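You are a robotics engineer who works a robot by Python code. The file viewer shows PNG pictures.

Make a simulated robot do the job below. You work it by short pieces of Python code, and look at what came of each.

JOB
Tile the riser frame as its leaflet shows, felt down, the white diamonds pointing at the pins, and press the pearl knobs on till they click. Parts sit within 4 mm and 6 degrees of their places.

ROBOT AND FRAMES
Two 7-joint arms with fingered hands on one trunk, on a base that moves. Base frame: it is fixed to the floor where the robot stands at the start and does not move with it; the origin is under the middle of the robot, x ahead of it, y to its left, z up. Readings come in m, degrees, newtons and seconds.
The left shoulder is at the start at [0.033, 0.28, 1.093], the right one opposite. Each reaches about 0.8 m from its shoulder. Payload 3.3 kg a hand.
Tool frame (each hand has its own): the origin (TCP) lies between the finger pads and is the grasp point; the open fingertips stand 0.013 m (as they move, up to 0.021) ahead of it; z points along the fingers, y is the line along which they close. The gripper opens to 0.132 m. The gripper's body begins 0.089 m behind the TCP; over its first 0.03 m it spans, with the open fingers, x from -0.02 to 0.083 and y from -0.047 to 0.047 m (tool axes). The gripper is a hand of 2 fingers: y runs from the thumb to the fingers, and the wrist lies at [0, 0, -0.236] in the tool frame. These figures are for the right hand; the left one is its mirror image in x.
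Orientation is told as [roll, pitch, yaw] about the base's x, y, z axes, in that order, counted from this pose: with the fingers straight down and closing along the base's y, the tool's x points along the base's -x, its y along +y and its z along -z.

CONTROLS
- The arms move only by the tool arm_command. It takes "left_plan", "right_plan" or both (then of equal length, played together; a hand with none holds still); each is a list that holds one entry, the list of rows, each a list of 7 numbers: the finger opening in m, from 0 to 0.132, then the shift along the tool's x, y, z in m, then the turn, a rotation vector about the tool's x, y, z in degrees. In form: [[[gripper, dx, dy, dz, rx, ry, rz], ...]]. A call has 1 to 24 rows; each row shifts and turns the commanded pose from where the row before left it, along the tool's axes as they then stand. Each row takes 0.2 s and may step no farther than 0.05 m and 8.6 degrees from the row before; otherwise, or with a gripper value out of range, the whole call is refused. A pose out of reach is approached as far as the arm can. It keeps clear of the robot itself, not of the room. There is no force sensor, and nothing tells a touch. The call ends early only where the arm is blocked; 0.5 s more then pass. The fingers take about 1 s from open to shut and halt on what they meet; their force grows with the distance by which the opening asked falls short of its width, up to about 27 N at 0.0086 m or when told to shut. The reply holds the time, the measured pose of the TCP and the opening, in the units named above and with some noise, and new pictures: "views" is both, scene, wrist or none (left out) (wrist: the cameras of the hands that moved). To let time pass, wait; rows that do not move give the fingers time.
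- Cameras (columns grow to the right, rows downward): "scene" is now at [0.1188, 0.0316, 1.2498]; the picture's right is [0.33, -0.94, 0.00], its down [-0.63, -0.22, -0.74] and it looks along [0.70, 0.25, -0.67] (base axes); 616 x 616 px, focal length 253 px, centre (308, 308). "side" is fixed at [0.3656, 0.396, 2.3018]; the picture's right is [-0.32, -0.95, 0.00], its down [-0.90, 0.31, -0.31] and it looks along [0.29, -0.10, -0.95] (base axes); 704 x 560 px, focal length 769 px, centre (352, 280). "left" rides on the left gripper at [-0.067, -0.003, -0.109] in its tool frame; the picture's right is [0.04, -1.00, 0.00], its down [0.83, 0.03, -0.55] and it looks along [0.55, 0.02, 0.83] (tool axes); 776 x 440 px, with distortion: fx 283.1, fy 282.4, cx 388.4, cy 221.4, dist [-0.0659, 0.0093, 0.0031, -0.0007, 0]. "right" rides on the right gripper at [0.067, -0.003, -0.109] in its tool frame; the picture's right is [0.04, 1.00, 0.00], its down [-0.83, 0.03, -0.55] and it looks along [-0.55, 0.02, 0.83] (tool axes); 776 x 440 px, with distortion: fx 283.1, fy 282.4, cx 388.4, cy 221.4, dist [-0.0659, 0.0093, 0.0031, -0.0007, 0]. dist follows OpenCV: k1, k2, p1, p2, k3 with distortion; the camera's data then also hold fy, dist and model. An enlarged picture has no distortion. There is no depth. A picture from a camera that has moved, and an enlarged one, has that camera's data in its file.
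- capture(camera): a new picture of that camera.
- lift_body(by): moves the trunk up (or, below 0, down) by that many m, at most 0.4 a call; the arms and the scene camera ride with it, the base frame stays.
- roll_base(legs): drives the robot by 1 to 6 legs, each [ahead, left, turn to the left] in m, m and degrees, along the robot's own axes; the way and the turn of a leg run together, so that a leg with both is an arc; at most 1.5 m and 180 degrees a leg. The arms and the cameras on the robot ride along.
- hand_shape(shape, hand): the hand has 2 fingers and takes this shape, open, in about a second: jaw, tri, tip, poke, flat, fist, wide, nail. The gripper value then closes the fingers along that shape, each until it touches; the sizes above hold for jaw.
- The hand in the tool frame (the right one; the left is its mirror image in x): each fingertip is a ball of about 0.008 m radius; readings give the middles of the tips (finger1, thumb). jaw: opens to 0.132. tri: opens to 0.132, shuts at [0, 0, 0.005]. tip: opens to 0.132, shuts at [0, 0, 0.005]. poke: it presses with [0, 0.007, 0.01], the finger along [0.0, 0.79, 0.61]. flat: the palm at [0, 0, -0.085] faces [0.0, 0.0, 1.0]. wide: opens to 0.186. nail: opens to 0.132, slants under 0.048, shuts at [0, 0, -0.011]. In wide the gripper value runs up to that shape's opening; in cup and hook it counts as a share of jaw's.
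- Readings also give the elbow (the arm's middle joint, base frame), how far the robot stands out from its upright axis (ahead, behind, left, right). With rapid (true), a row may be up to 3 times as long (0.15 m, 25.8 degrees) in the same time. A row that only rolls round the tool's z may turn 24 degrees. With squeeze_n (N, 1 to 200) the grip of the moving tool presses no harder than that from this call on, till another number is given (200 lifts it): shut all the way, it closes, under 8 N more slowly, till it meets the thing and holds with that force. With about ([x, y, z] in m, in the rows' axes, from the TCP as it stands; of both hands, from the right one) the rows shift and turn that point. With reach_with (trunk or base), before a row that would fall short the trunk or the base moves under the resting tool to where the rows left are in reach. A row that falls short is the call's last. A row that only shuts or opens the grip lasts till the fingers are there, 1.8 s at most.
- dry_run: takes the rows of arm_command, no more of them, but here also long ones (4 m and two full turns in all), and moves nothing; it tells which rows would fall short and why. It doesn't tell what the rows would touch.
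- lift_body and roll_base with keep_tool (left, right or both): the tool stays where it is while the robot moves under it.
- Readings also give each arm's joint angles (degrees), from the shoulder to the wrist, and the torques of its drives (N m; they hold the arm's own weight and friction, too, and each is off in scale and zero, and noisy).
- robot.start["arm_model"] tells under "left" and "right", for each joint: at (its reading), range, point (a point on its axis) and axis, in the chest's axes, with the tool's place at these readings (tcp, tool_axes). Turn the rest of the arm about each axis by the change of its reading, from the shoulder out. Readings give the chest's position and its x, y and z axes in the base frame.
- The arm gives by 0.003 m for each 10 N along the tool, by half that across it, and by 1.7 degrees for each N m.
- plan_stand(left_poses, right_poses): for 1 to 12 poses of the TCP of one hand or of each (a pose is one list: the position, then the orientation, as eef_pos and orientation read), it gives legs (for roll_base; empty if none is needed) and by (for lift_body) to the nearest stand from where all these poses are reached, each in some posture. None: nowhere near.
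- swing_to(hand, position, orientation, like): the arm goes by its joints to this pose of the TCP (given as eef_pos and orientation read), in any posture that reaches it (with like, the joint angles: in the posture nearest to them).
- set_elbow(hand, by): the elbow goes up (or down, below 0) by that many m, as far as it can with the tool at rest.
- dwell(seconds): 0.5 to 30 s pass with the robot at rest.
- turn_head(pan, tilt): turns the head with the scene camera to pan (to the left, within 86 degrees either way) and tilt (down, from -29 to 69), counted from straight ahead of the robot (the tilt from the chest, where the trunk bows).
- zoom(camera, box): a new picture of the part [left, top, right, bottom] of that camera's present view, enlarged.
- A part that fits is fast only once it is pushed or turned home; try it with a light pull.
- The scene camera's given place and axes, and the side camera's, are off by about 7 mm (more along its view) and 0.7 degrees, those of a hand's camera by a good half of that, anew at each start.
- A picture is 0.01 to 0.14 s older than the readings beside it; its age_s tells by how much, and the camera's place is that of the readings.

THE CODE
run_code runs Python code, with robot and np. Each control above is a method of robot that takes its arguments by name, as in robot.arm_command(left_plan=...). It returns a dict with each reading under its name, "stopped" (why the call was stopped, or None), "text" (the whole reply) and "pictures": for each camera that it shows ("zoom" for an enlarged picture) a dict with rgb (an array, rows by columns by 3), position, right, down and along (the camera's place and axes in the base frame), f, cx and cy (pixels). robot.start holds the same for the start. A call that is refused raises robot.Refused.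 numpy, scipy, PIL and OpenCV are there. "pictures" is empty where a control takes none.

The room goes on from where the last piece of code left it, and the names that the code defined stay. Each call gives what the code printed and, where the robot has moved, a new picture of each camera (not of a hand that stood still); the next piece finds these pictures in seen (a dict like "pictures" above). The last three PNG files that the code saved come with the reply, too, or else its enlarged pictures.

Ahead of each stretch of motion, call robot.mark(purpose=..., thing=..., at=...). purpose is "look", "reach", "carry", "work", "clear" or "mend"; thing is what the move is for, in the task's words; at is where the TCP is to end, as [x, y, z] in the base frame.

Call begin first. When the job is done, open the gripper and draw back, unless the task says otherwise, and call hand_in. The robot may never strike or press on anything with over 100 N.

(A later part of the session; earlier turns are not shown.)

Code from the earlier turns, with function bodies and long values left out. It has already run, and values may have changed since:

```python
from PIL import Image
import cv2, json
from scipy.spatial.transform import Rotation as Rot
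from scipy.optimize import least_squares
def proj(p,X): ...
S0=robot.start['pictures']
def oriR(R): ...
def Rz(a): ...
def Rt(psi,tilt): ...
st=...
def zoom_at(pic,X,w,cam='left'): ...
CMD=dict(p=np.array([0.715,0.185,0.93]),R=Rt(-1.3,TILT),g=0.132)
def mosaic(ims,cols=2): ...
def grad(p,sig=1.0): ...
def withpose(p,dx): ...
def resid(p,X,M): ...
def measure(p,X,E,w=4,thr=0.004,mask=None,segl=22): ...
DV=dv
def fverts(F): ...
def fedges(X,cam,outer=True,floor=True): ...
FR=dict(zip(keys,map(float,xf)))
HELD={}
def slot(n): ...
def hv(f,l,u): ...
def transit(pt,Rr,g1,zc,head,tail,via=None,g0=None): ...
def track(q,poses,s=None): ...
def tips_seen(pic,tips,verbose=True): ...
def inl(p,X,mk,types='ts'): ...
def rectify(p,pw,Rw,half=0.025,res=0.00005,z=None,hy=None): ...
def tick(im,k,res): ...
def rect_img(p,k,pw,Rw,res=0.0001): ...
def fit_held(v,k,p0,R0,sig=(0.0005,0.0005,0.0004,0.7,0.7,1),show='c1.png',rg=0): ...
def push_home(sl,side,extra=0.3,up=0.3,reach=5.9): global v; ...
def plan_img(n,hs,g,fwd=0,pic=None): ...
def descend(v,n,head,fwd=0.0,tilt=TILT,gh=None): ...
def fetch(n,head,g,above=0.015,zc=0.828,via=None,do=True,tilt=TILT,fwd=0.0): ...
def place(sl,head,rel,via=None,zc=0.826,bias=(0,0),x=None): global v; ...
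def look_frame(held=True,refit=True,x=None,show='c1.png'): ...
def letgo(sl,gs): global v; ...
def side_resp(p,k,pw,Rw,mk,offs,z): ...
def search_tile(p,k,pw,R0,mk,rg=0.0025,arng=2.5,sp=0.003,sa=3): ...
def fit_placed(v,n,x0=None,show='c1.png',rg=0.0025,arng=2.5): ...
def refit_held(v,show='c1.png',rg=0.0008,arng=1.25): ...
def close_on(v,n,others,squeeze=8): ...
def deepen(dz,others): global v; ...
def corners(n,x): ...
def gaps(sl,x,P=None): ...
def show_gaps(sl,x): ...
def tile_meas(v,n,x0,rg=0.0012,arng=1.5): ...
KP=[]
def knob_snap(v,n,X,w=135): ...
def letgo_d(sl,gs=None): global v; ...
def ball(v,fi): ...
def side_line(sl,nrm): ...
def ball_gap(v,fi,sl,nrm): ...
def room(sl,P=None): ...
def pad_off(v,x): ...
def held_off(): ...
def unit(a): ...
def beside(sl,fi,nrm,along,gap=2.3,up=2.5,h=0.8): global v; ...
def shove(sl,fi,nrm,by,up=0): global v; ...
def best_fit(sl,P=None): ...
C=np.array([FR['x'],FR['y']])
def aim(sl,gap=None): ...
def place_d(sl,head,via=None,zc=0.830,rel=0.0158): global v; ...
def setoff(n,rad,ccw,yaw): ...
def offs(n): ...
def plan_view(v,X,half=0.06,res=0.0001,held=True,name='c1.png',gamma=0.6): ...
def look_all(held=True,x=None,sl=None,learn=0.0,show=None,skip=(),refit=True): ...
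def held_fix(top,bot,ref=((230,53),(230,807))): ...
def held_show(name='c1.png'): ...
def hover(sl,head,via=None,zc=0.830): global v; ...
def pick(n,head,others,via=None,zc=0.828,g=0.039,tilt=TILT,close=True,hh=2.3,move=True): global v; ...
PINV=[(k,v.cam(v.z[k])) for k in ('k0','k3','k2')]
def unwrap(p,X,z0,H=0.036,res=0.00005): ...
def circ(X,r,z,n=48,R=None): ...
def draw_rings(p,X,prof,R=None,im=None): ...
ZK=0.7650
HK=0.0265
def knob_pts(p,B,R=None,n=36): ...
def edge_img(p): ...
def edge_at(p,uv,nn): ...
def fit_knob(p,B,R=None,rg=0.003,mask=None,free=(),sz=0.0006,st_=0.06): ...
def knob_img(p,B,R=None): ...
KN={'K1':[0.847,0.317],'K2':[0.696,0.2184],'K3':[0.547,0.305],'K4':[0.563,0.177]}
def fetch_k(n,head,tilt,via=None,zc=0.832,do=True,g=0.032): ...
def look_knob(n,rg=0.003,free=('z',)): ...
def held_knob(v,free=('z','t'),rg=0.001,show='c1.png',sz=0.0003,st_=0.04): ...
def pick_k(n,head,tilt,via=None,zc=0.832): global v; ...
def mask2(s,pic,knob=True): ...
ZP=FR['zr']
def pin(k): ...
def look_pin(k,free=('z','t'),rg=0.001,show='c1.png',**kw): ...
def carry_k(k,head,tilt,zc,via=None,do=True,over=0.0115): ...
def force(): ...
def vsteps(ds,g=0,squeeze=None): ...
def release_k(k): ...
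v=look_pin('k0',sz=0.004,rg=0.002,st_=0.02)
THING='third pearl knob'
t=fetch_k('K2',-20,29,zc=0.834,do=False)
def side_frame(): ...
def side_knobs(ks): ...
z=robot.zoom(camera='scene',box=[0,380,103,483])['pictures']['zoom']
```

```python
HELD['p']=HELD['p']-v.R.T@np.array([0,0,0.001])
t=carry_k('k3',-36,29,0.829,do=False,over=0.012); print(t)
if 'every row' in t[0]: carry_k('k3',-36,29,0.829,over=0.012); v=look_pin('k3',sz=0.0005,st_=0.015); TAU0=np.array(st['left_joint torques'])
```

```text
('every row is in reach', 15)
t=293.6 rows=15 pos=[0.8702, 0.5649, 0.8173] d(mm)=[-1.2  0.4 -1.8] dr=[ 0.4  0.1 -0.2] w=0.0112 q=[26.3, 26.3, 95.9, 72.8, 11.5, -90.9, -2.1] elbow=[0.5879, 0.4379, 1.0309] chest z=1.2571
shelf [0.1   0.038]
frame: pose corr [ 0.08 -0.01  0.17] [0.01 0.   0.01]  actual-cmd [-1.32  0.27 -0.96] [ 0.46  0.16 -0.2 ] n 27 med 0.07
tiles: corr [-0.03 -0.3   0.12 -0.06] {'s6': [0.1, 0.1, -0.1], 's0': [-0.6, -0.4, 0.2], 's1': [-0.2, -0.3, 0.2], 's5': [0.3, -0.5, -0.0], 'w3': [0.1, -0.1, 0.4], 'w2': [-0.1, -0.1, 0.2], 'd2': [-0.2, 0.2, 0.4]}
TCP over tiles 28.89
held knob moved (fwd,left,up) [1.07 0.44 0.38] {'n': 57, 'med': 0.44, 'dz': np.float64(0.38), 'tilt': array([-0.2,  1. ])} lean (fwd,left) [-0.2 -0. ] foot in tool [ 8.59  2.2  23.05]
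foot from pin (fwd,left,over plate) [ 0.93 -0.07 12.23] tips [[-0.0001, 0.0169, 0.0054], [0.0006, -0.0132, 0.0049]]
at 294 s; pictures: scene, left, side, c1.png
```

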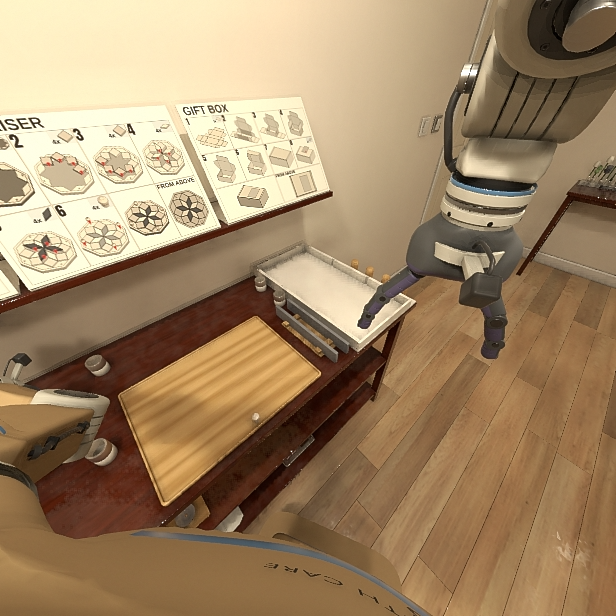

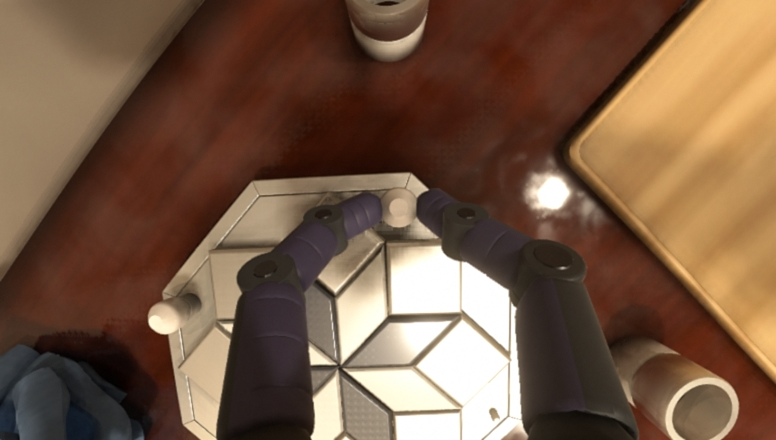

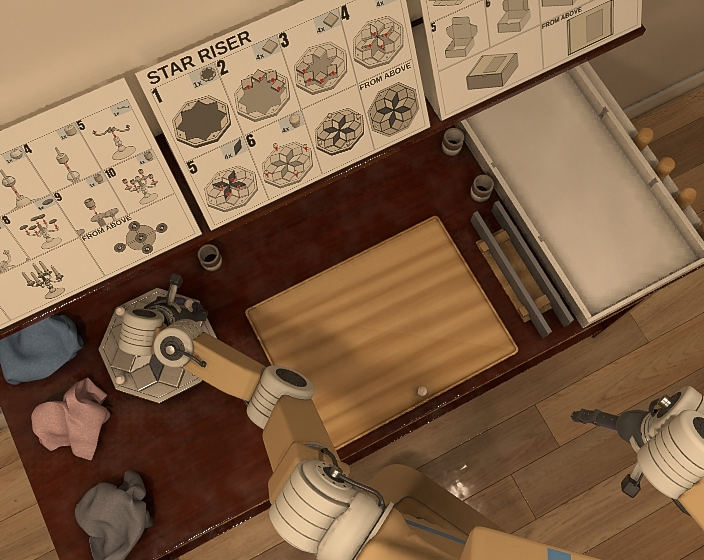

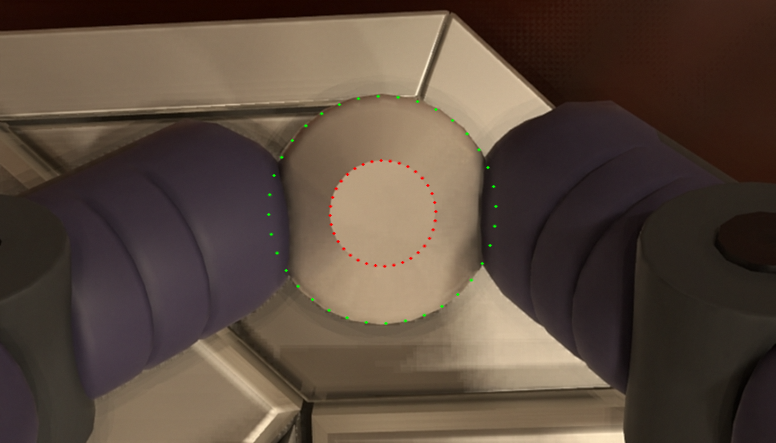

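```python
def see_knob(k):
    v.nok=True; p=v.zoom(k,pin(k)+[0,0,0.012],135); B,R,i=fit_knob(p,pin(k),rg=0.001,mask=v.mask(v.z[k])); v.nok=False; c=np.array(p['position']); d=(B-pin(k))[:2]; h=(pin(k)-c)[:2]; L=np.linalg.norm(h); h=h/L
    print(k,'higher by',round(float(d@h*(c[2]-0.798)/L*1e3),2),'across',round(float((h[0]*d[1]-h[1]*d[0])*1e3),2),i); return mosaic([p['rgb'],knob_img(p,pin(k))])
Image.fromarray(see_knob('k0')).save('c0.png')
robot.mark(purpose='work',thing=THING,at=list(map(float,CMD['p']+hv(-0.8,0,-12)*1e-3)))
vsteps([hv(-0.8,-0.05,-2.0),hv(0,0,-2.6),hv(0,0,-2.6),hv(0,0,-2.2)]); v=look_pin('k3',sz=0.002,st_=0.03); force()
```

```text
k0 higher by 0.82 across -0.12 {'n': 80, 'med': 0.48, 'dz': np.float64(0.0), 'tilt': array([0., 0.])}
t=294.6 rows=4 pos=[0.8697, 0.5654, 0.8088] d(mm)=[-1.   0.4 -0.9] dr=[ 0.4  0.1 -0.1] w=0.011 q=[26.3, 26.4, 97.0, 71.0, 11.1, -89.2, -2.7] elbow=[0.5841, 0.4389, 1.0302] chest z=1.2571
frame: pose corr [ 0.77 -0.27  0.25] [ 0.01  0.   -0.05]  actual-cmd [-0.84  0.51 -0.64] [ 0.38  0.17 -0.12] n 26 med 0.1
tiles: corr [ 0.03 -0.42  0.12 -0.08] {'s6': [0.2, 0.1, -0.1], 's0': [-0.5, -0.3, -0.0], 's1': [-0.2, -0.3, 0.2], 's5': [0.3, -0.5, 0.1], 'w3': [0.1, -0.1, 0.6], 'w2': [-0.2, -0.1, 0.3], 'd2': [-0.2, 0.2, 0.5]}
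TCP over tiles 19.81
held knob moved (fwd,left,up) [-0.   -0.38  0.44] {'n': 57, 'med': 0.47, 'dz': np.float64(0.43), 'tilt': array([-1.2,  1.2])} lean (fwd,left) [0.  1.8] foot in tool [ 8.38  1.83 22.66]
foot from pin (fwd,left,over plate) [ 0.51 -0.12  3.59] tips [[-0.0001, 0.0169, 0.0054], [0.0006, -0.0132, 0.0049]]
hand pushes (fwd,left,up) N [-0.9 -0.   1.1] dtau [-0.41  0.75  0.    0.11 -0.05 -0.03 -0.07]
at 295 s; pictures: scene, left, side, c0.png, c1.png
```

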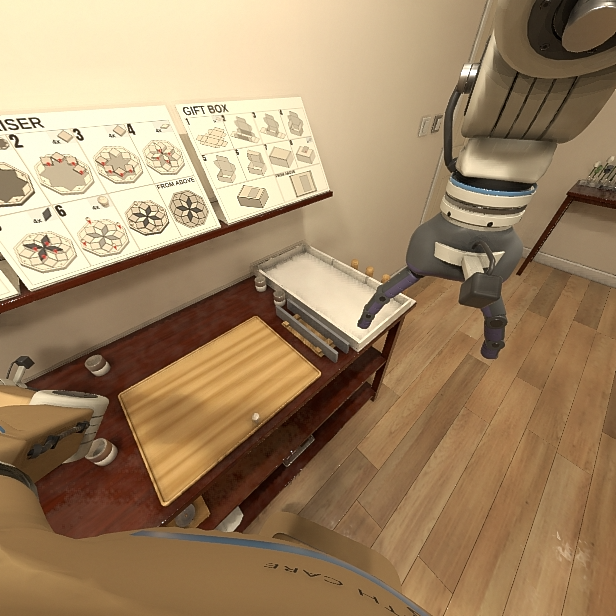

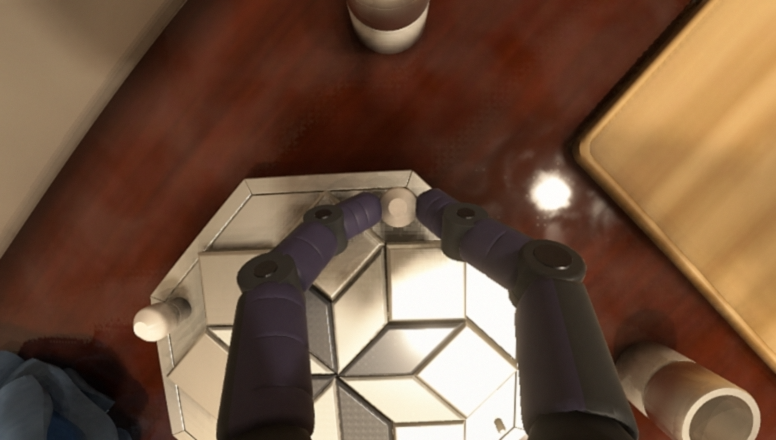

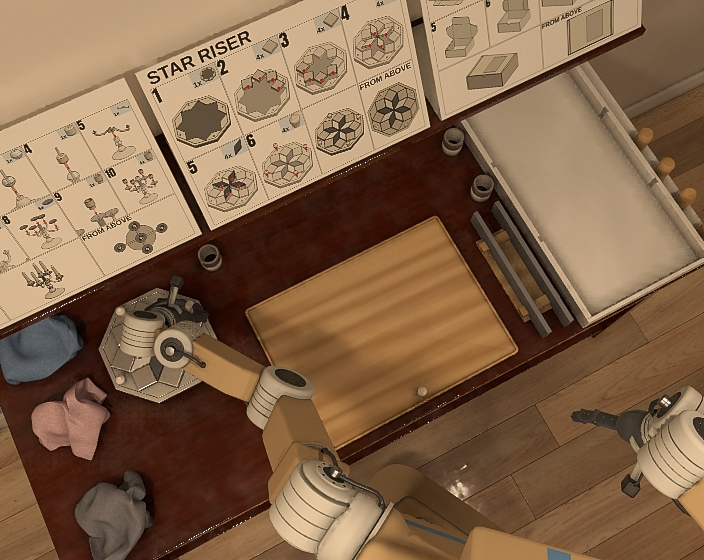

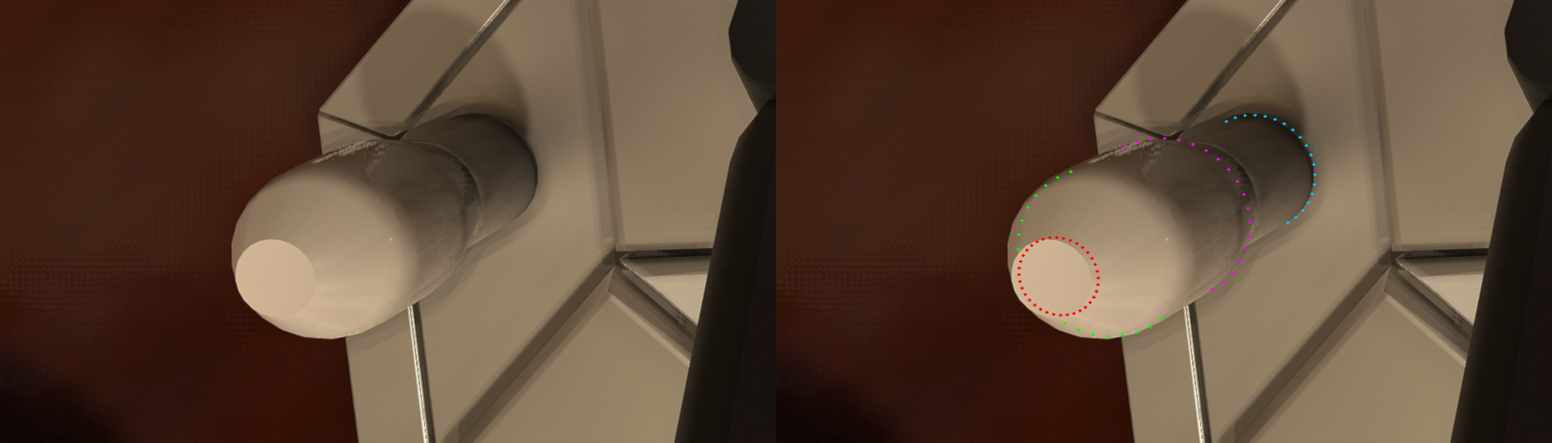

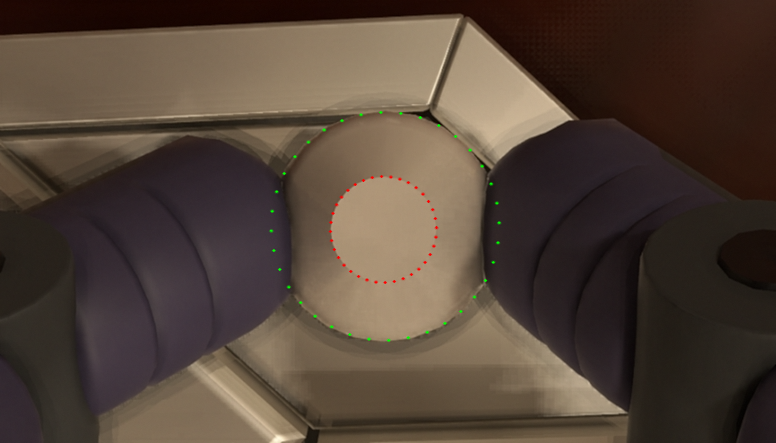

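```python
def enh(im,g=0.55): return (255*(im/255.)**g).astype(np.uint8)
def crop(p,X,half,sc,draw=None):
    u=proj(p,X)[0]; x0,y0=int(u[0])-half,int(u[1])-half; im=cv2.warpAffine(enh(p['rgb']),np.array([[sc,0,-sc*x0+(sc-1)/2],[0,sc,-sc*y0+(sc-1)/2]],float),(2*half*sc,2*half*sc),flags=cv2.INTER_CUBIC)
    for P,col in (draw or []):
        for q in (proj(p,P)-[x0,y0])*sc-0.5: cv2.circle(im,(int(q[0]*16),int(q[1]*16)),16,col,-1,cv2.LINE_AA,4)
    return im
ims=[crop(p,pin(k)+[0,0,0.003],70,4,[(circ(pin(k),0.0025,0,24),(255,0,0)),(circ(pin(k),0.0011,0.0073,12),(0,255,0))]) for k,p in PINV]
Image.fromarray(mosaic(ims,3)).save('c0.png')
p=v.zoom('k0',pin('k0')+[0,0,0.008],110); X=fverts(FR); seg=lambda a,b:np.linspace(a,b,60)
B=np.r_[KN['K2'],ZK]; B7,_,_=fit_knob(KP[7][1],B,rg=0.001); Bk,_,_=fit_knob(p,pin('k0'),rg=0.001); print(Bk-pin('k0'))
a=crop(p,pin('k0')+[0,0,0.008],200,2,[(circ(pin('k0'),0.0069,0,60),(0,200,255)),(circ(pin('k0'),0.004,HK,30),(255,0,0)),(np.vstack([seg(X[32],X[33]),seg(X[39],X[32])]),(0,255,0))])
b=crop(KP[7][1],B7+[0,0,0.008],200,2,[(circ(B7,0.0069,0,60),(0,200,255)),(circ(B7,0.004,HK,30),(255,0,0))])
Image.fromarray(mosaic([a,b])).save('c1.png')
```

```text
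[0.0003 0.0008 0.    ]
at 295 s; pictures: c0.png, c1.png
```

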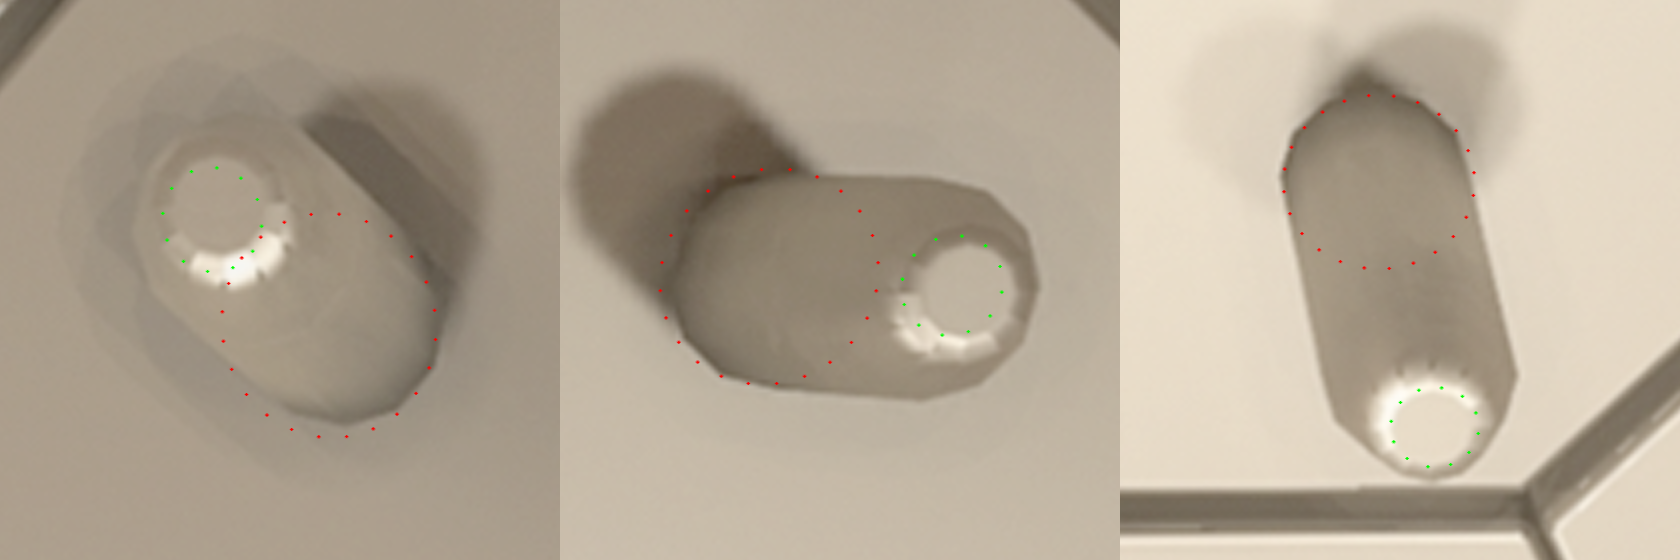

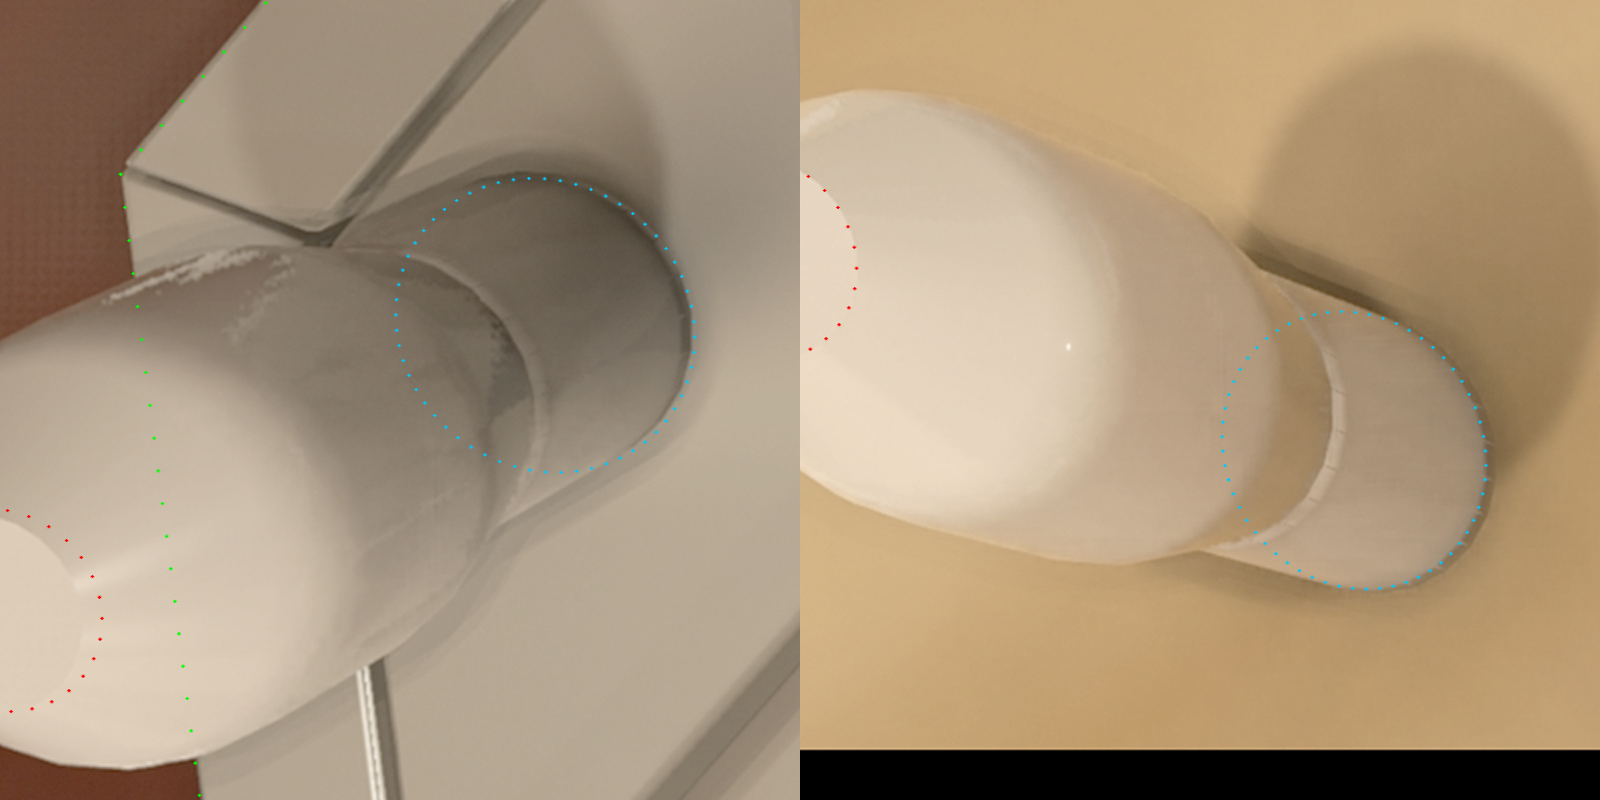

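```python
vsteps([hv(-0.3,-0.2,-1.2),hv(0,0,-2),hv(0.4,0,-2.5),hv(0.5,0,-2.5),hv(0.3,0,-1.9)],squeeze=22); v=look_pin('k3',sz=0.002,rg=0.002,st_=0.05); force()
```

```text
t=295.9 rows=5 pos=[0.8682, 0.5647, 0.8043] d(mm)=[-3.1  0.4  4.7] dr=[ 0.3 -0.1 -0.2] w=0.0127 q=[26.3, 26.9, 97.9, 69.2, 10.7, -87.8, -3.2] elbow=[0.5889, 0.4413, 1.0361] chest z=1.258
frame: pose corr [1.16 0.5  0.59] [ 0.02 -0.   -0.05]  actual-cmd [-1.67  1.2   5.49] [ 0.45 -0.07 -0.24] n 27 med 0.06
tiles: corr [ 0.11 -0.37  0.16 -0.06] {'s6': [0.2, 0.1, -0.1], 's0': [-0.4, -0.2, 0.2], 's1': [-0.1, -0.3, 0.4], 's5': [0.2, 0.1, 0.1], 'w0': [1.1, 0.1, -0.1], 'w3': [0.2, 0.0, 0.5], 'w2': [-0.2, -0.2, 0.2], 'd2': [-0.1, 0.2, 0.5]}
TCP over tiles 15.89
held knob moved (fwd,left,up) [ 0.1  -0.26  2.33] {'n': 53, 'med': 0.51, 'dz': np.float64(2.33), 'tilt': array([ 0.5, -1.2])} lean (fwd,left) [-0.8  0.5] foot in tool [ 7.18  1.59 20.67]
foot from pin (fwd,left,over plate) [ 0.54 -0.34  2.01] tips [[-0.0004, 0.015, 0.0037], [0.0, -0.0123, 0.0033]]
hand pushes (fwd,left,up) N [  1.6   3.9 -15.3] dtau [-2.36 -4.38  1.42 -2.93  0.48  0.98  0.01]
at 296 s; pictures: scene, left, side, c1.png
```

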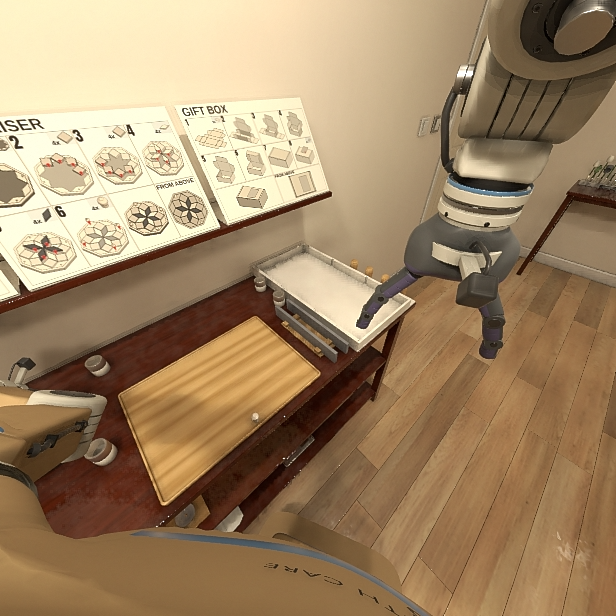

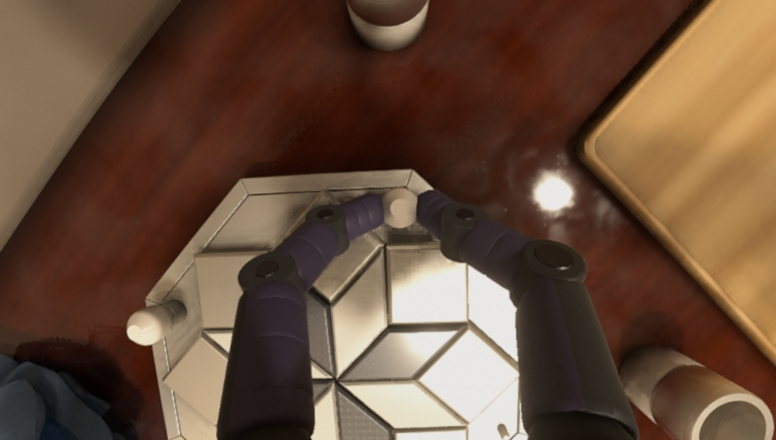

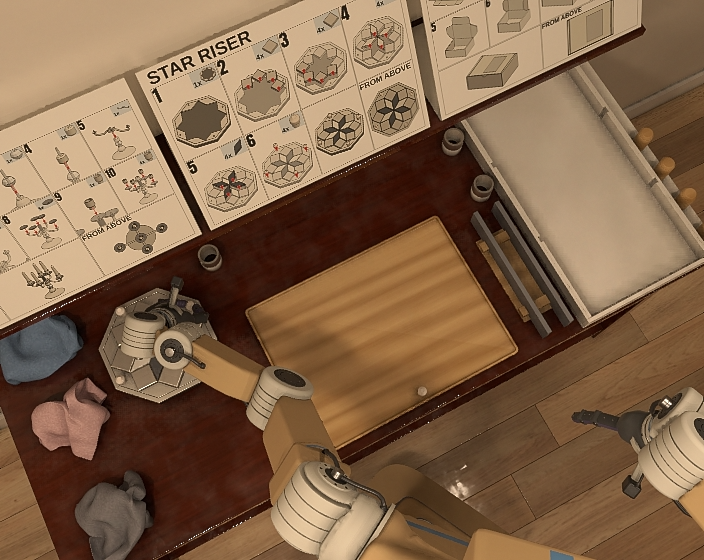

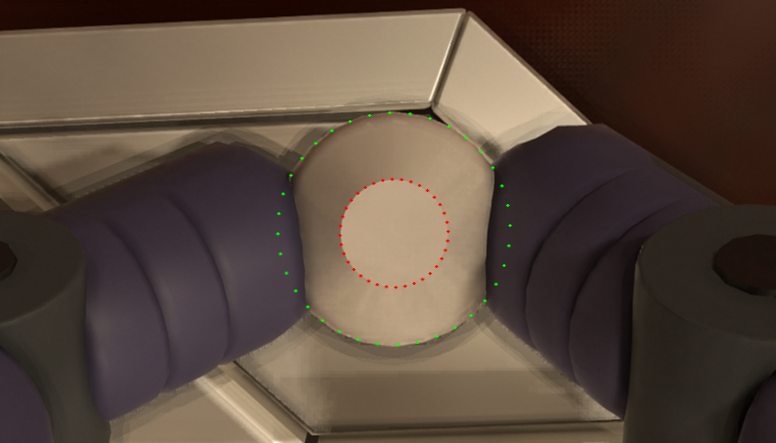

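```python
vsteps([hv(0.2,-0.1,-1.5),hv(0,0,0)]); force()
vsteps([hv(-0.9,0.1,4.8),hv(-0.5,0,3.4)])
vsteps([hv(0,0,0),hv(0,0,0.5),hv(0,0,1.6),hv(0,0,2.0)],squeeze=1); v=look_pin('k3',sz=0.004,rg=0.002,st_=0.02); force()
```

```text
t=296.4 rows=2 pos=[0.8681, 0.5649, 0.804] d(mm)=[-3.3  0.8  5.9] dr=[ 0.4 -0.2 -0.3] w=0.0127 q=[26.4, 27.0, 98.1, 68.8, 10.6, -87.6, -3.3] elbow=[0.5887, 0.4389, 1.0385] chest z=1.2576
hand pushes (fwd,left,up) N [ -0.8   4.8 -19.5] dtau [-4.51 -4.63  2.41 -4.08  0.69  1.2  -0.06]
t=297.1 rows=2 pos=[0.8692, 0.5663, 0.8061] d(mm)=[-1.1  1.3 -0.2] dr=[ 0.2  0.2 -0.3] w=0.0122 q=[26.3, 26.7, 97.6, 69.9, 10.9, -88.6, -3.0] elbow=[0.5874, 0.4412, 1.0343] chest z=1.2575
t=298.3 rows=4 pos=[0.8694, 0.5654, 0.8083] d(mm)=[-0.9  0.4 -2.1] dr=[ 0.4  0.2 -0.1] w=0.013 q=[26.3, 26.3, 97.0, 71.2, 11.2, -89.3, -2.7] elbow=[0.5845, 0.4399, 1.0312] chest z=1.2581
frame: pose corr [0.52 0.01 0.24] [ 0.01  0.   -0.01]  actual-cmd [-0.95  0.61 -1.75] [ 0.46  0.25 -0.15] n 26 med 0.1
tiles: corr [ 0.02 -0.42  0.14 -0.06] {'s6': [0.2, 0.1, 0.0], 's0': [-0.5, -0.4, 0.1], 's1': [-0.1, -0.4, 0.2], 's5': [0.2, -0.5, 0.1], 'w3': [0.1, 0.0, 0.3], 'w2': [-0.2, -0.1, 0.1], 'd2': [-0.2, 0.2, 0.5]}
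TCP over tiles 19.42
held knob moved (fwd,left,up) [ 0.24 -0.05 -3.66] {'n': 58, 'med': 0.49, 'dz': np.float64(-3.66), 'tilt': array([-0.1,  0.1])} lean (fwd,left) [-0.5  0.8] foot in tool [ 8.72  1.52 24.  ]
foot from pin (fwd,left,over plate) [ 0.36 -0.61  1.86] tips [[-0.0005, 0.0157, 0.0046], [-0.0003, -0.0141, 0.0045]]
hand pushes (fwd,left,up) N [ 0.6 -0.4  3.9] dtau [ 0.83  1.63 -0.53  0.62 -0.21 -0.13 -0.03]
at 298 s; pictures: scene, left, side, c1.png
```

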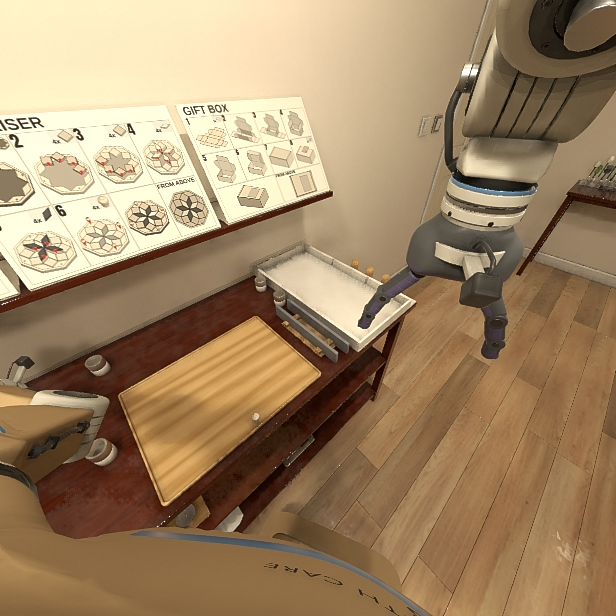

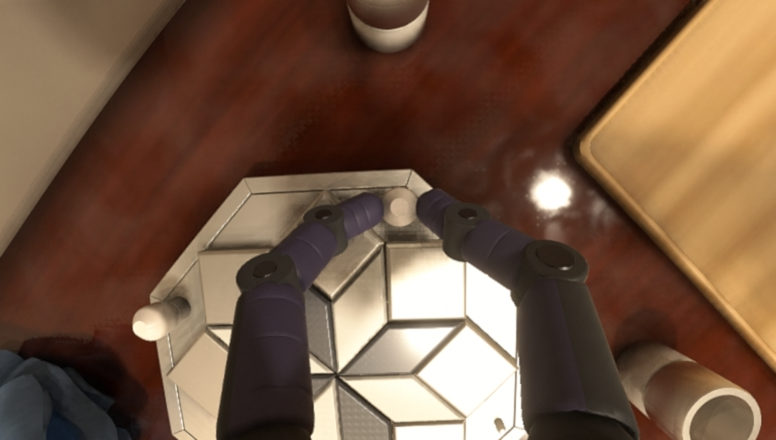

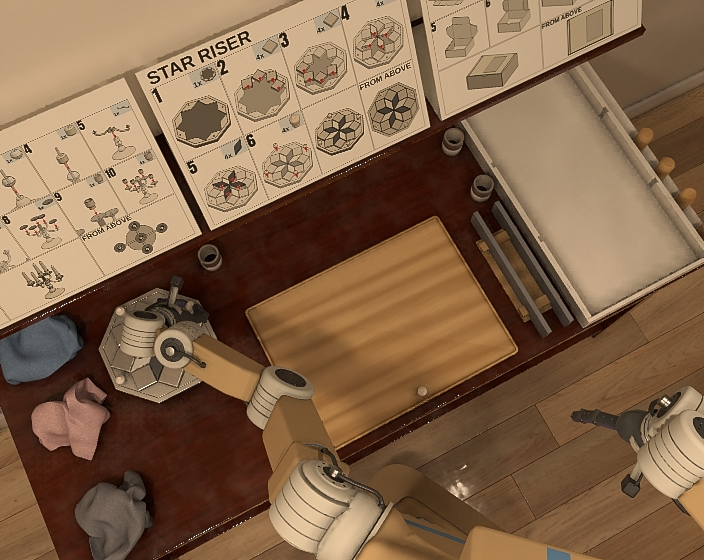

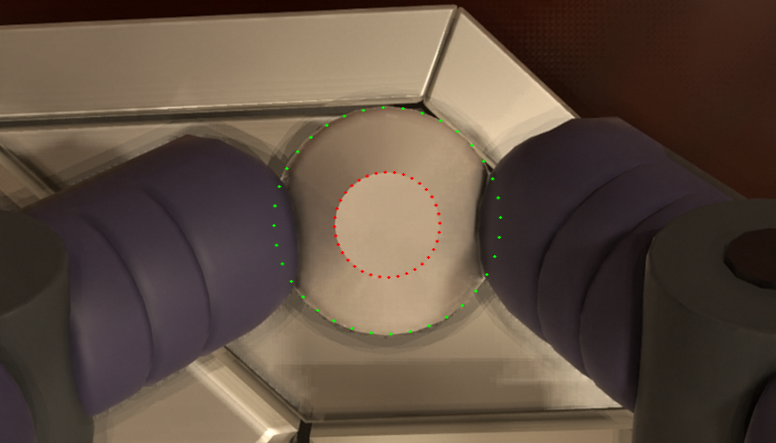

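```python
release_k('k3')
THING='fourth pearl knob'
t=fetch_k('K4',-15,10,via=(0.03,0),zc=0.832,do=False); print(t)
if 'every row' in t[0]: print(pick_k('K4',-15,10,via=(0.03,0),zc=0.832))
Image.fromarray(side_knobs(['k0','k1','k3'])).save('c2.png')
```

```text
t=299.4 rows=1 pos=[0.8698, 0.5646, 0.8105] d(mm)=[-0.5 -0.4 -0.2] dr=[ 0.4  0.2 -0.1] w=0.0302 q=[26.3, 26.3, 96.9, 71.3, 11.2, -89.4, -2.7] elbow=[0.5845, 0.4399, 1.0312] chest z=1.2581
('every row is in reach', 18)
t=303.4 rows=17 pos=[0.5593, 0.177, 0.8007] d(mm)=[-1.8  1.5 -2.8] dr=[ 0.   0.1 -0.2] w=0.0303 q=[0.5, 13.7, -24.6, 115.0, 13.8, -105.0, 140.2] elbow=[0.4613, 0.445, 0.9746] chest z=1.2584
K4 seen off [ 0.53 -0.33  0.68] {'n': 85, 'med': 0.63, 'dz': np.float64(0.68), 'tilt': array([ 0., -0.])} grasp point from pads (fwd,left,up) [  2.02  -1.32 -11.45]
t=304.3 rows=3 pos=[0.5616, 0.1758, 0.7891] d(mm)=[-0.8  1.8 -3. ] dr=[ 0.2  0.4 -0.4] w=0.0303 q=[0.4, 13.2, -24.2, 112.4, 14.0, -102.5, 139.5] elbow=[0.4602, 0.4431, 0.9711] chest z=1.2584
K4 seen off [0.77 0.23 0.03] {'n': 87, 'med': 0.64, 'dz': np.float64(0.03), 'tilt': array([ 0., -0.])} grasp point from pads (fwd,left,up) [-1.04 -0.05 -0.17]
t=304.7 rows=2 pos=[0.5605, 0.1735, 0.7899] d(mm)=[-1.2 -0.7 -2.1] dr=[ 0.2  0.1 -0.3] w=0.0303 q=[0.3, 13.2, -24.5, 112.5, 14.0, -102.4, 139.8] elbow=[0.4588, 0.4458, 0.9721] chest z=1.2584
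K4 seen off [-0.18 -1.34  1.13] {'n': 86, 'med': 0.61, 'dz': np.float64(1.13), 'tilt': array([ 0., -0.])} grasp point from pads (fwd,left,up) [0.1  0.43 0.44]
t=305.9 rows=1 pos=[0.5607, 0.1736, 0.7899] d(mm)=[-1.  -0.6 -2.1] dr=[ 0.2  0.1 -0.3] w=0.0123 q=[0.3, 13.2, -24.5, 112.5, 14.0, -102.4, 139.8] elbow=[0.4588, 0.4458, 0.9721] chest z=1.2584
[[0.0001, 0.0156, 0.006], [-0.001, -0.0143, 0.0052]]
held knob moved (fwd,left,up) [-0.11 -0.24 -0.04] {'n': 71, 'med': 0.32, 'dz': np.float64(-0.05), 'tilt': array([-0.8, -0.4])} lean (fwd,left) [-0.6  0.7] foot in tool [ 3.16  0.55 23.23]
True
frame in the side camera: shift mm [-0.54  1.94] turn -0.03 size 0.08 [23, 25, 24, 24]
k0 off [0.3  0.12] = higher by 0.78 across -0.05 {'n': 88, 'med': 0.21, 'dz': np.float64(-0.0), 'tilt': array([-0.,  0.])}
k1 off [0.15 0.09] = higher by 0.49 across -0.03 {'n': 88, 'med': 0.23, 'dz': np.float64(0.0), 'tilt': array([-0.,  0.])}
k3 off [0.1  0.06] = higher by 0.32 across 0.03 {'n': 89, 'med': 0.28, 'dz': np.float64(-0.0), 'tilt': array([-0.,  0.])}
at 306 s; pictures: scene, left, side, c0.png, c1.png, c2.png
```

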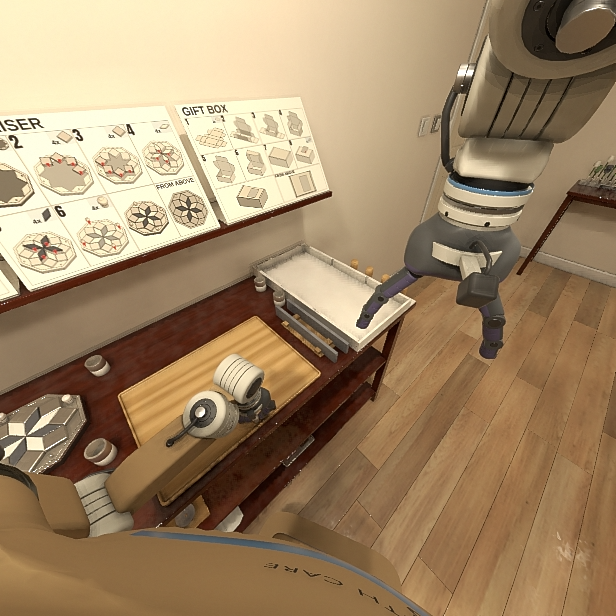

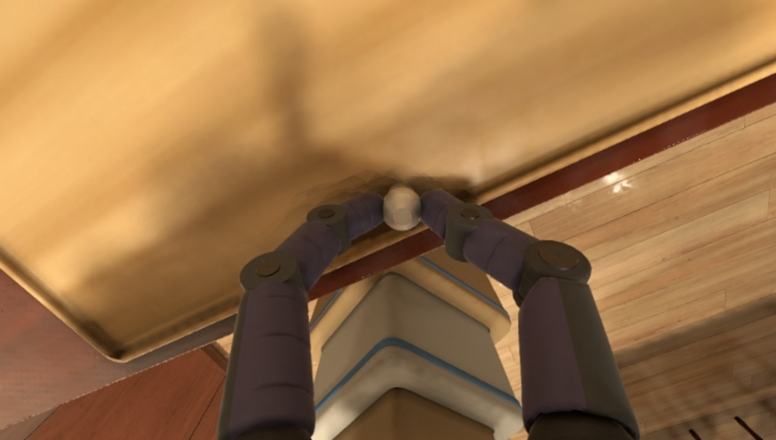

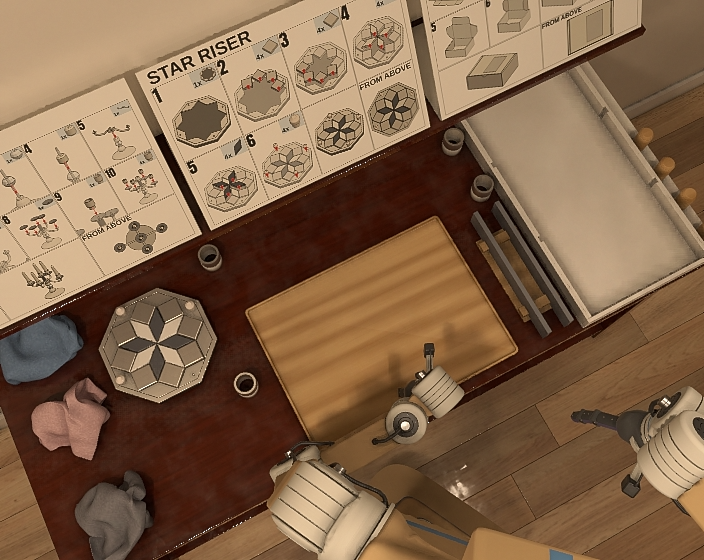

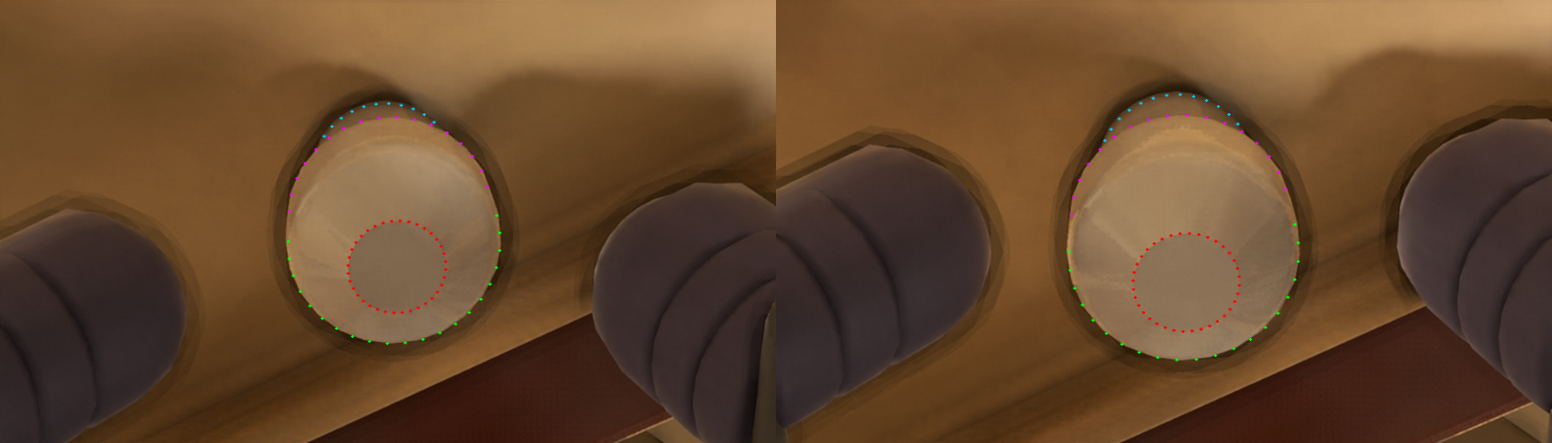

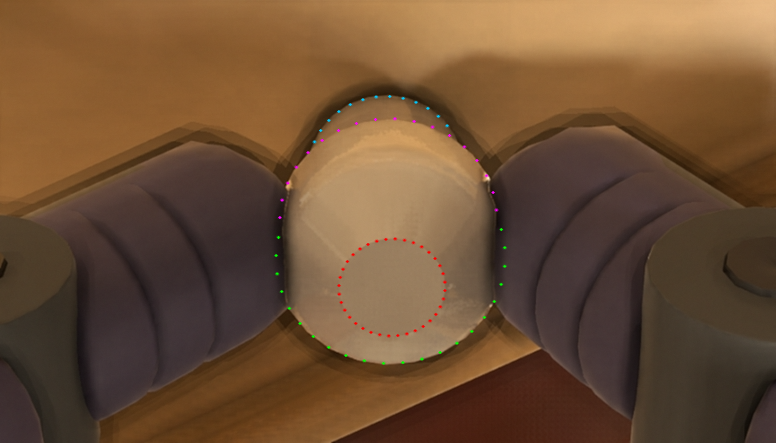

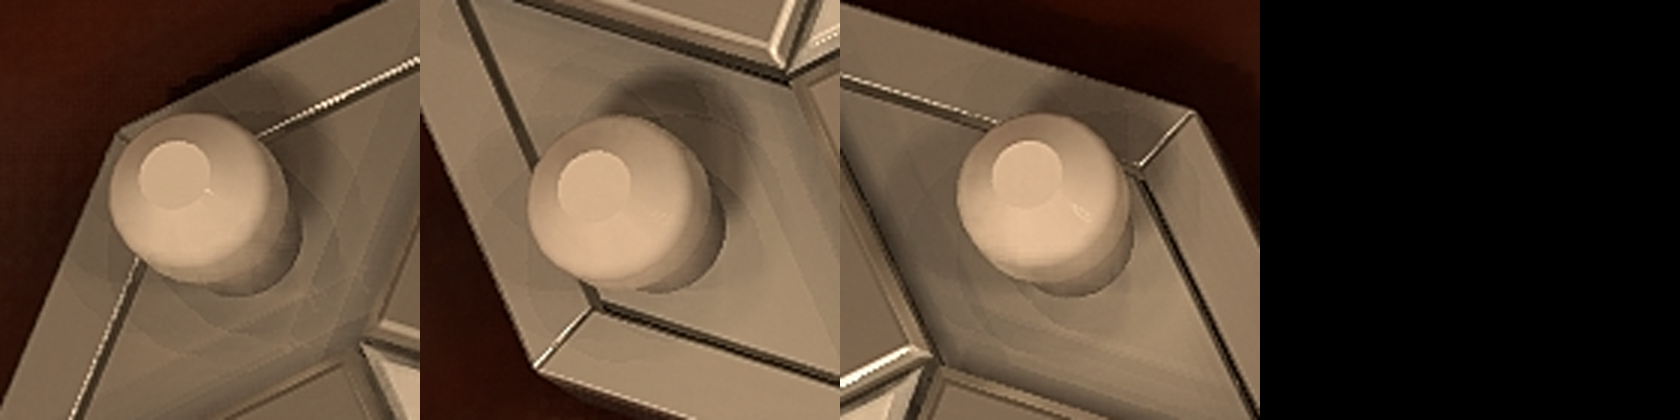

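```python
print(pin('k2'))
print(st['left_eef_pos'] if 'left_eef_pos' in st else list(st.keys()))
```

```text
[0.7367 0.5968 0.7817]
[0.5607, 0.1736, 0.7899]
at 306 s; pictures: none, as the robot has not moved
```

```python
print(HELD, CMD['p'], oriR(CMD['R']))
def path_of(rows):
    p=CMD['p'].copy(); R=CMD['R'].copy(); out=[]
    for r in rows:
        p=p+R@np.array(r[1:4]); R=R@Rot.from_rotvec(np.radians(r[4:7])).as_matrix(); out.append((p.copy(),R.copy()))
    return out
for head in (10,15,20,25):
  for via in ((0.11,0),(0.13,0),(0.10,-0.02)):
    for zc in (0.833,):
        R=Rt(head,10); pt=pin('k2')+[0,0,0.0115]-R@HELD['p']
        rows,end=transit(pt-np.array([-0.001,0.0005,-0.0007]),R,0,zc,(0.006,0.014),(-0.007,-0.004),via)
        P=path_of(rows); feet=np.array([p+R_@HELD['p'] for p,R_ in P])
        # densify
        t=np.linspace(0,len(feet)-1,300); F=np.array([np.interp(t,np.arange(len(feet)),feet[:,i]) for i in range(3)]).T
        dc=np.linalg.norm(F[:,:2]-[0.682,0.504],axis=1).min()
        dk={k:round(float(np.linalg.norm(F[:,:2]-pin(k)[:2],axis=1).min()),3) for k in ('k0','k1','k3')}
        print(head,via,zc,carry_k('k2',head,10,zc,via,do=False),'cup',round(dc,3),dk)
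print({k:pin(k) for k in ('k0','k1','k2','k3')})
print(feet.round(3))
```

```text
{'k': 'K', 'p': array([0.0032, 0.0005, 0.0232]), 'R': array([[-0.9517,  0.2631, -0.158 ],
       [ 0.2642,  0.9644,  0.0143],
       [ 0.1561, -0.0282, -0.9873]]), 'tips': array([[ 0.0002,  0.0269,  0.0054],
       [ 0.0005, -0.0267,  0.0039]]), 'd': array([ 0.0006, -0.0007]), 'on': False, 'kon': False} [0.5617 0.1742 0.792 ] [ -0. -10. -15.]
10 (0.11, 0) 0.833 ('every row is in reach', 17) cup 0.075 {'k0': 0.198, 'k1': 0.141, 'k3': 0.12}
10 (0.13, 0) 0.833 ('every row is in reach', 18) cup 0.086 {'k0': 0.198, 'k1': 0.141, 'k3': 0.113}
10 (0.1, -0.02) 0.833 ('every row is in reach', 17) cup 0.069 {'k0': 0.198, 'k1': 0.141, 'k3': 0.124}
15 (0.11, 0) 0.833 ('every row is in reach', 17) cup 0.075 {'k0': 0.198, 'k1': 0.141, 'k3': 0.12}
15 (0.13, 0) 0.833 ('every row is in reach', 18) cup 0.086 {'k0': 0.198, 'k1': 0.141, 'k3': 0.113}
15 (0.1, -0.02) 0.833 ('every row is in reach', 17) cup 0.069 {'k0': 0.198, 'k1': 0.141, 'k3': 0.124}
20 (0.11, 0) 0.833 ('every row is in reach', 17) cup 0.075 {'k0': 0.198, 'k1': 0.141, 'k3': 0.12}
20 (0.13, 0) 0.833 ('every row is in reach', 18) cup 0.086 {'k0': 0.198, 'k1': 0.141, 'k3': 0.113}
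20 (0.1, -0.02) 0.833 ('every row is in reach', 17) cup 0.069 {'k0': 0.198, 'k1': 0.141, 'k3': 0.124}
25 (0.11, 0) 0.833 ('every row is in reach', 17) cup 0.075 {'k0': 0.198, 'k1': 0.141, 'k3': 0.12}
25 (0.13, 0) 0.833 ('every row is in reach', 18) cup 0.086 {'k0': 0.198, 'k1': 0.141, 'k3': 0.113}
25 (0.1, -0.02) 0.833 ('every row is in reach', 17) cup 0.069 {'k0': 0.198, 'k1': 0.141, 'k3': 0.124}
{'k0': array([0.9054, 0.7017, 0.7817]), 'k1': array([0.7686, 0.7336, 0.7817]), 'k2': array([0.7367, 0.5968, 0.7817]), 'k3': array([0.8735, 0.5649, 0.7817])}
[[0.563 0.174 0.775]
 [0.563 0.174 0.789]
 [0.582 0.187 0.797]
 [0.611 0.21  0.806]
 [0.646 0.239 0.807]
 [0.684 0.269 0.808]
 [0.719 0.301 0.809]
 [0.743 0.336 0.809]
 [0.75  0.372 0.81 ]
 [0.751 0.413 0.809]
 [0.751 0.457 0.808]
 [0.751 0.502 0.807]
 [0.751 0.546 0.806]
 [0.744 0.58  0.805]
 [0.738 0.596 0.805]
 [0.738 0.596 0.798]
 [0.738 0.596 0.794]]
at 306 s; pictures: scene, side
```

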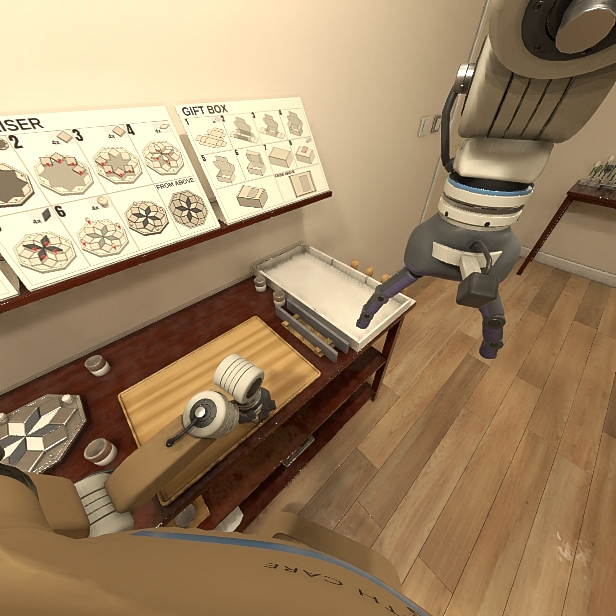

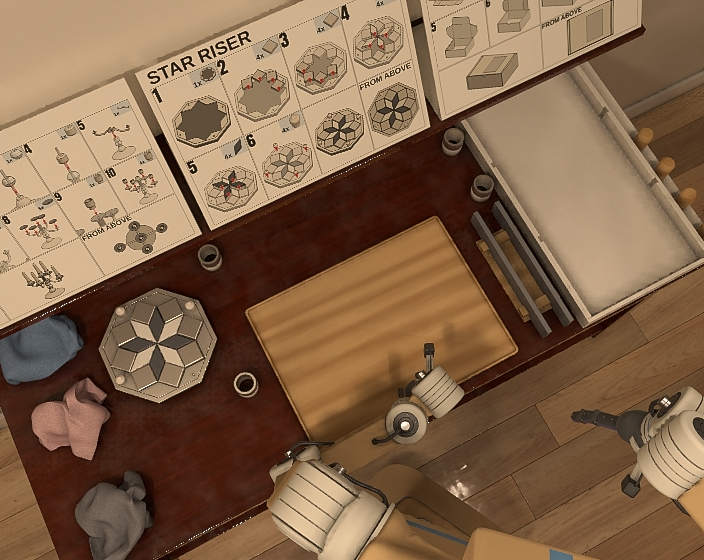

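```python
carry_k('k2',20,10,0.833,(0.11,0))
print(st['stopped'], st['left_joint angles'])
v=look_pin('k2'); TAU0=np.array(st['left_joint torques'])
```

```text
t=309.6 rows=17 pos=[0.7369, 0.5963, 0.8166] d(mm)=[-0.2  0.8 -0.7] dr=[-0.2  0.2 -0. ] w=0.0123 q=[-3.1, 11.5, 68.9, 102.1, 31.5, -103.3, 64.4] elbow=[0.4597, 0.4848, 0.978] chest z=1.2576
shelf [0.182 0.108]
None [-3.1, 11.5, 68.9, 102.1, 31.5, -103.3, 64.4]
frame: pose corr [ 0.37 -0.66 -0.47] [-0.01  0.   -0.03]  actual-cmd [-0.32  0.43 -0.99] [-0.1   0.19 -0.04] n 25 med 0.11
tiles: corr [-0.02 -0.06 -0.09  0.05] {'s3': [-0.1, 0.1, 0.4], 's4': [0.1, -0.1, 0.0], 's5': [-0.1, 0.1, -0.2], 'w2': [-0.2, -0.1, 0.5], 'd1': [0.2, 0.4, 0.1], 'd2': [0.2, -0.1, 0.4]}
TCP over tiles 26.88
held knob moved (fwd,left,up) [ 0.19 -0.15  0.07] {'n': 69, 'med': 0.31, 'dz': np.float64(0.07), 'tilt': array([-0.8, -0.1])} lean (fwd,left) [-0.5  1.6] foot in tool [ 2.96  0.4  23.19]
foot from pin (fwd,left,over plate) [ 0.68 -0.56 11.2 ] tips [[0.0001, 0.0156, 0.006], [-0.001, -0.0143, 0.0052]]
at 310 s; pictures: scene, left, side, c1.png
```

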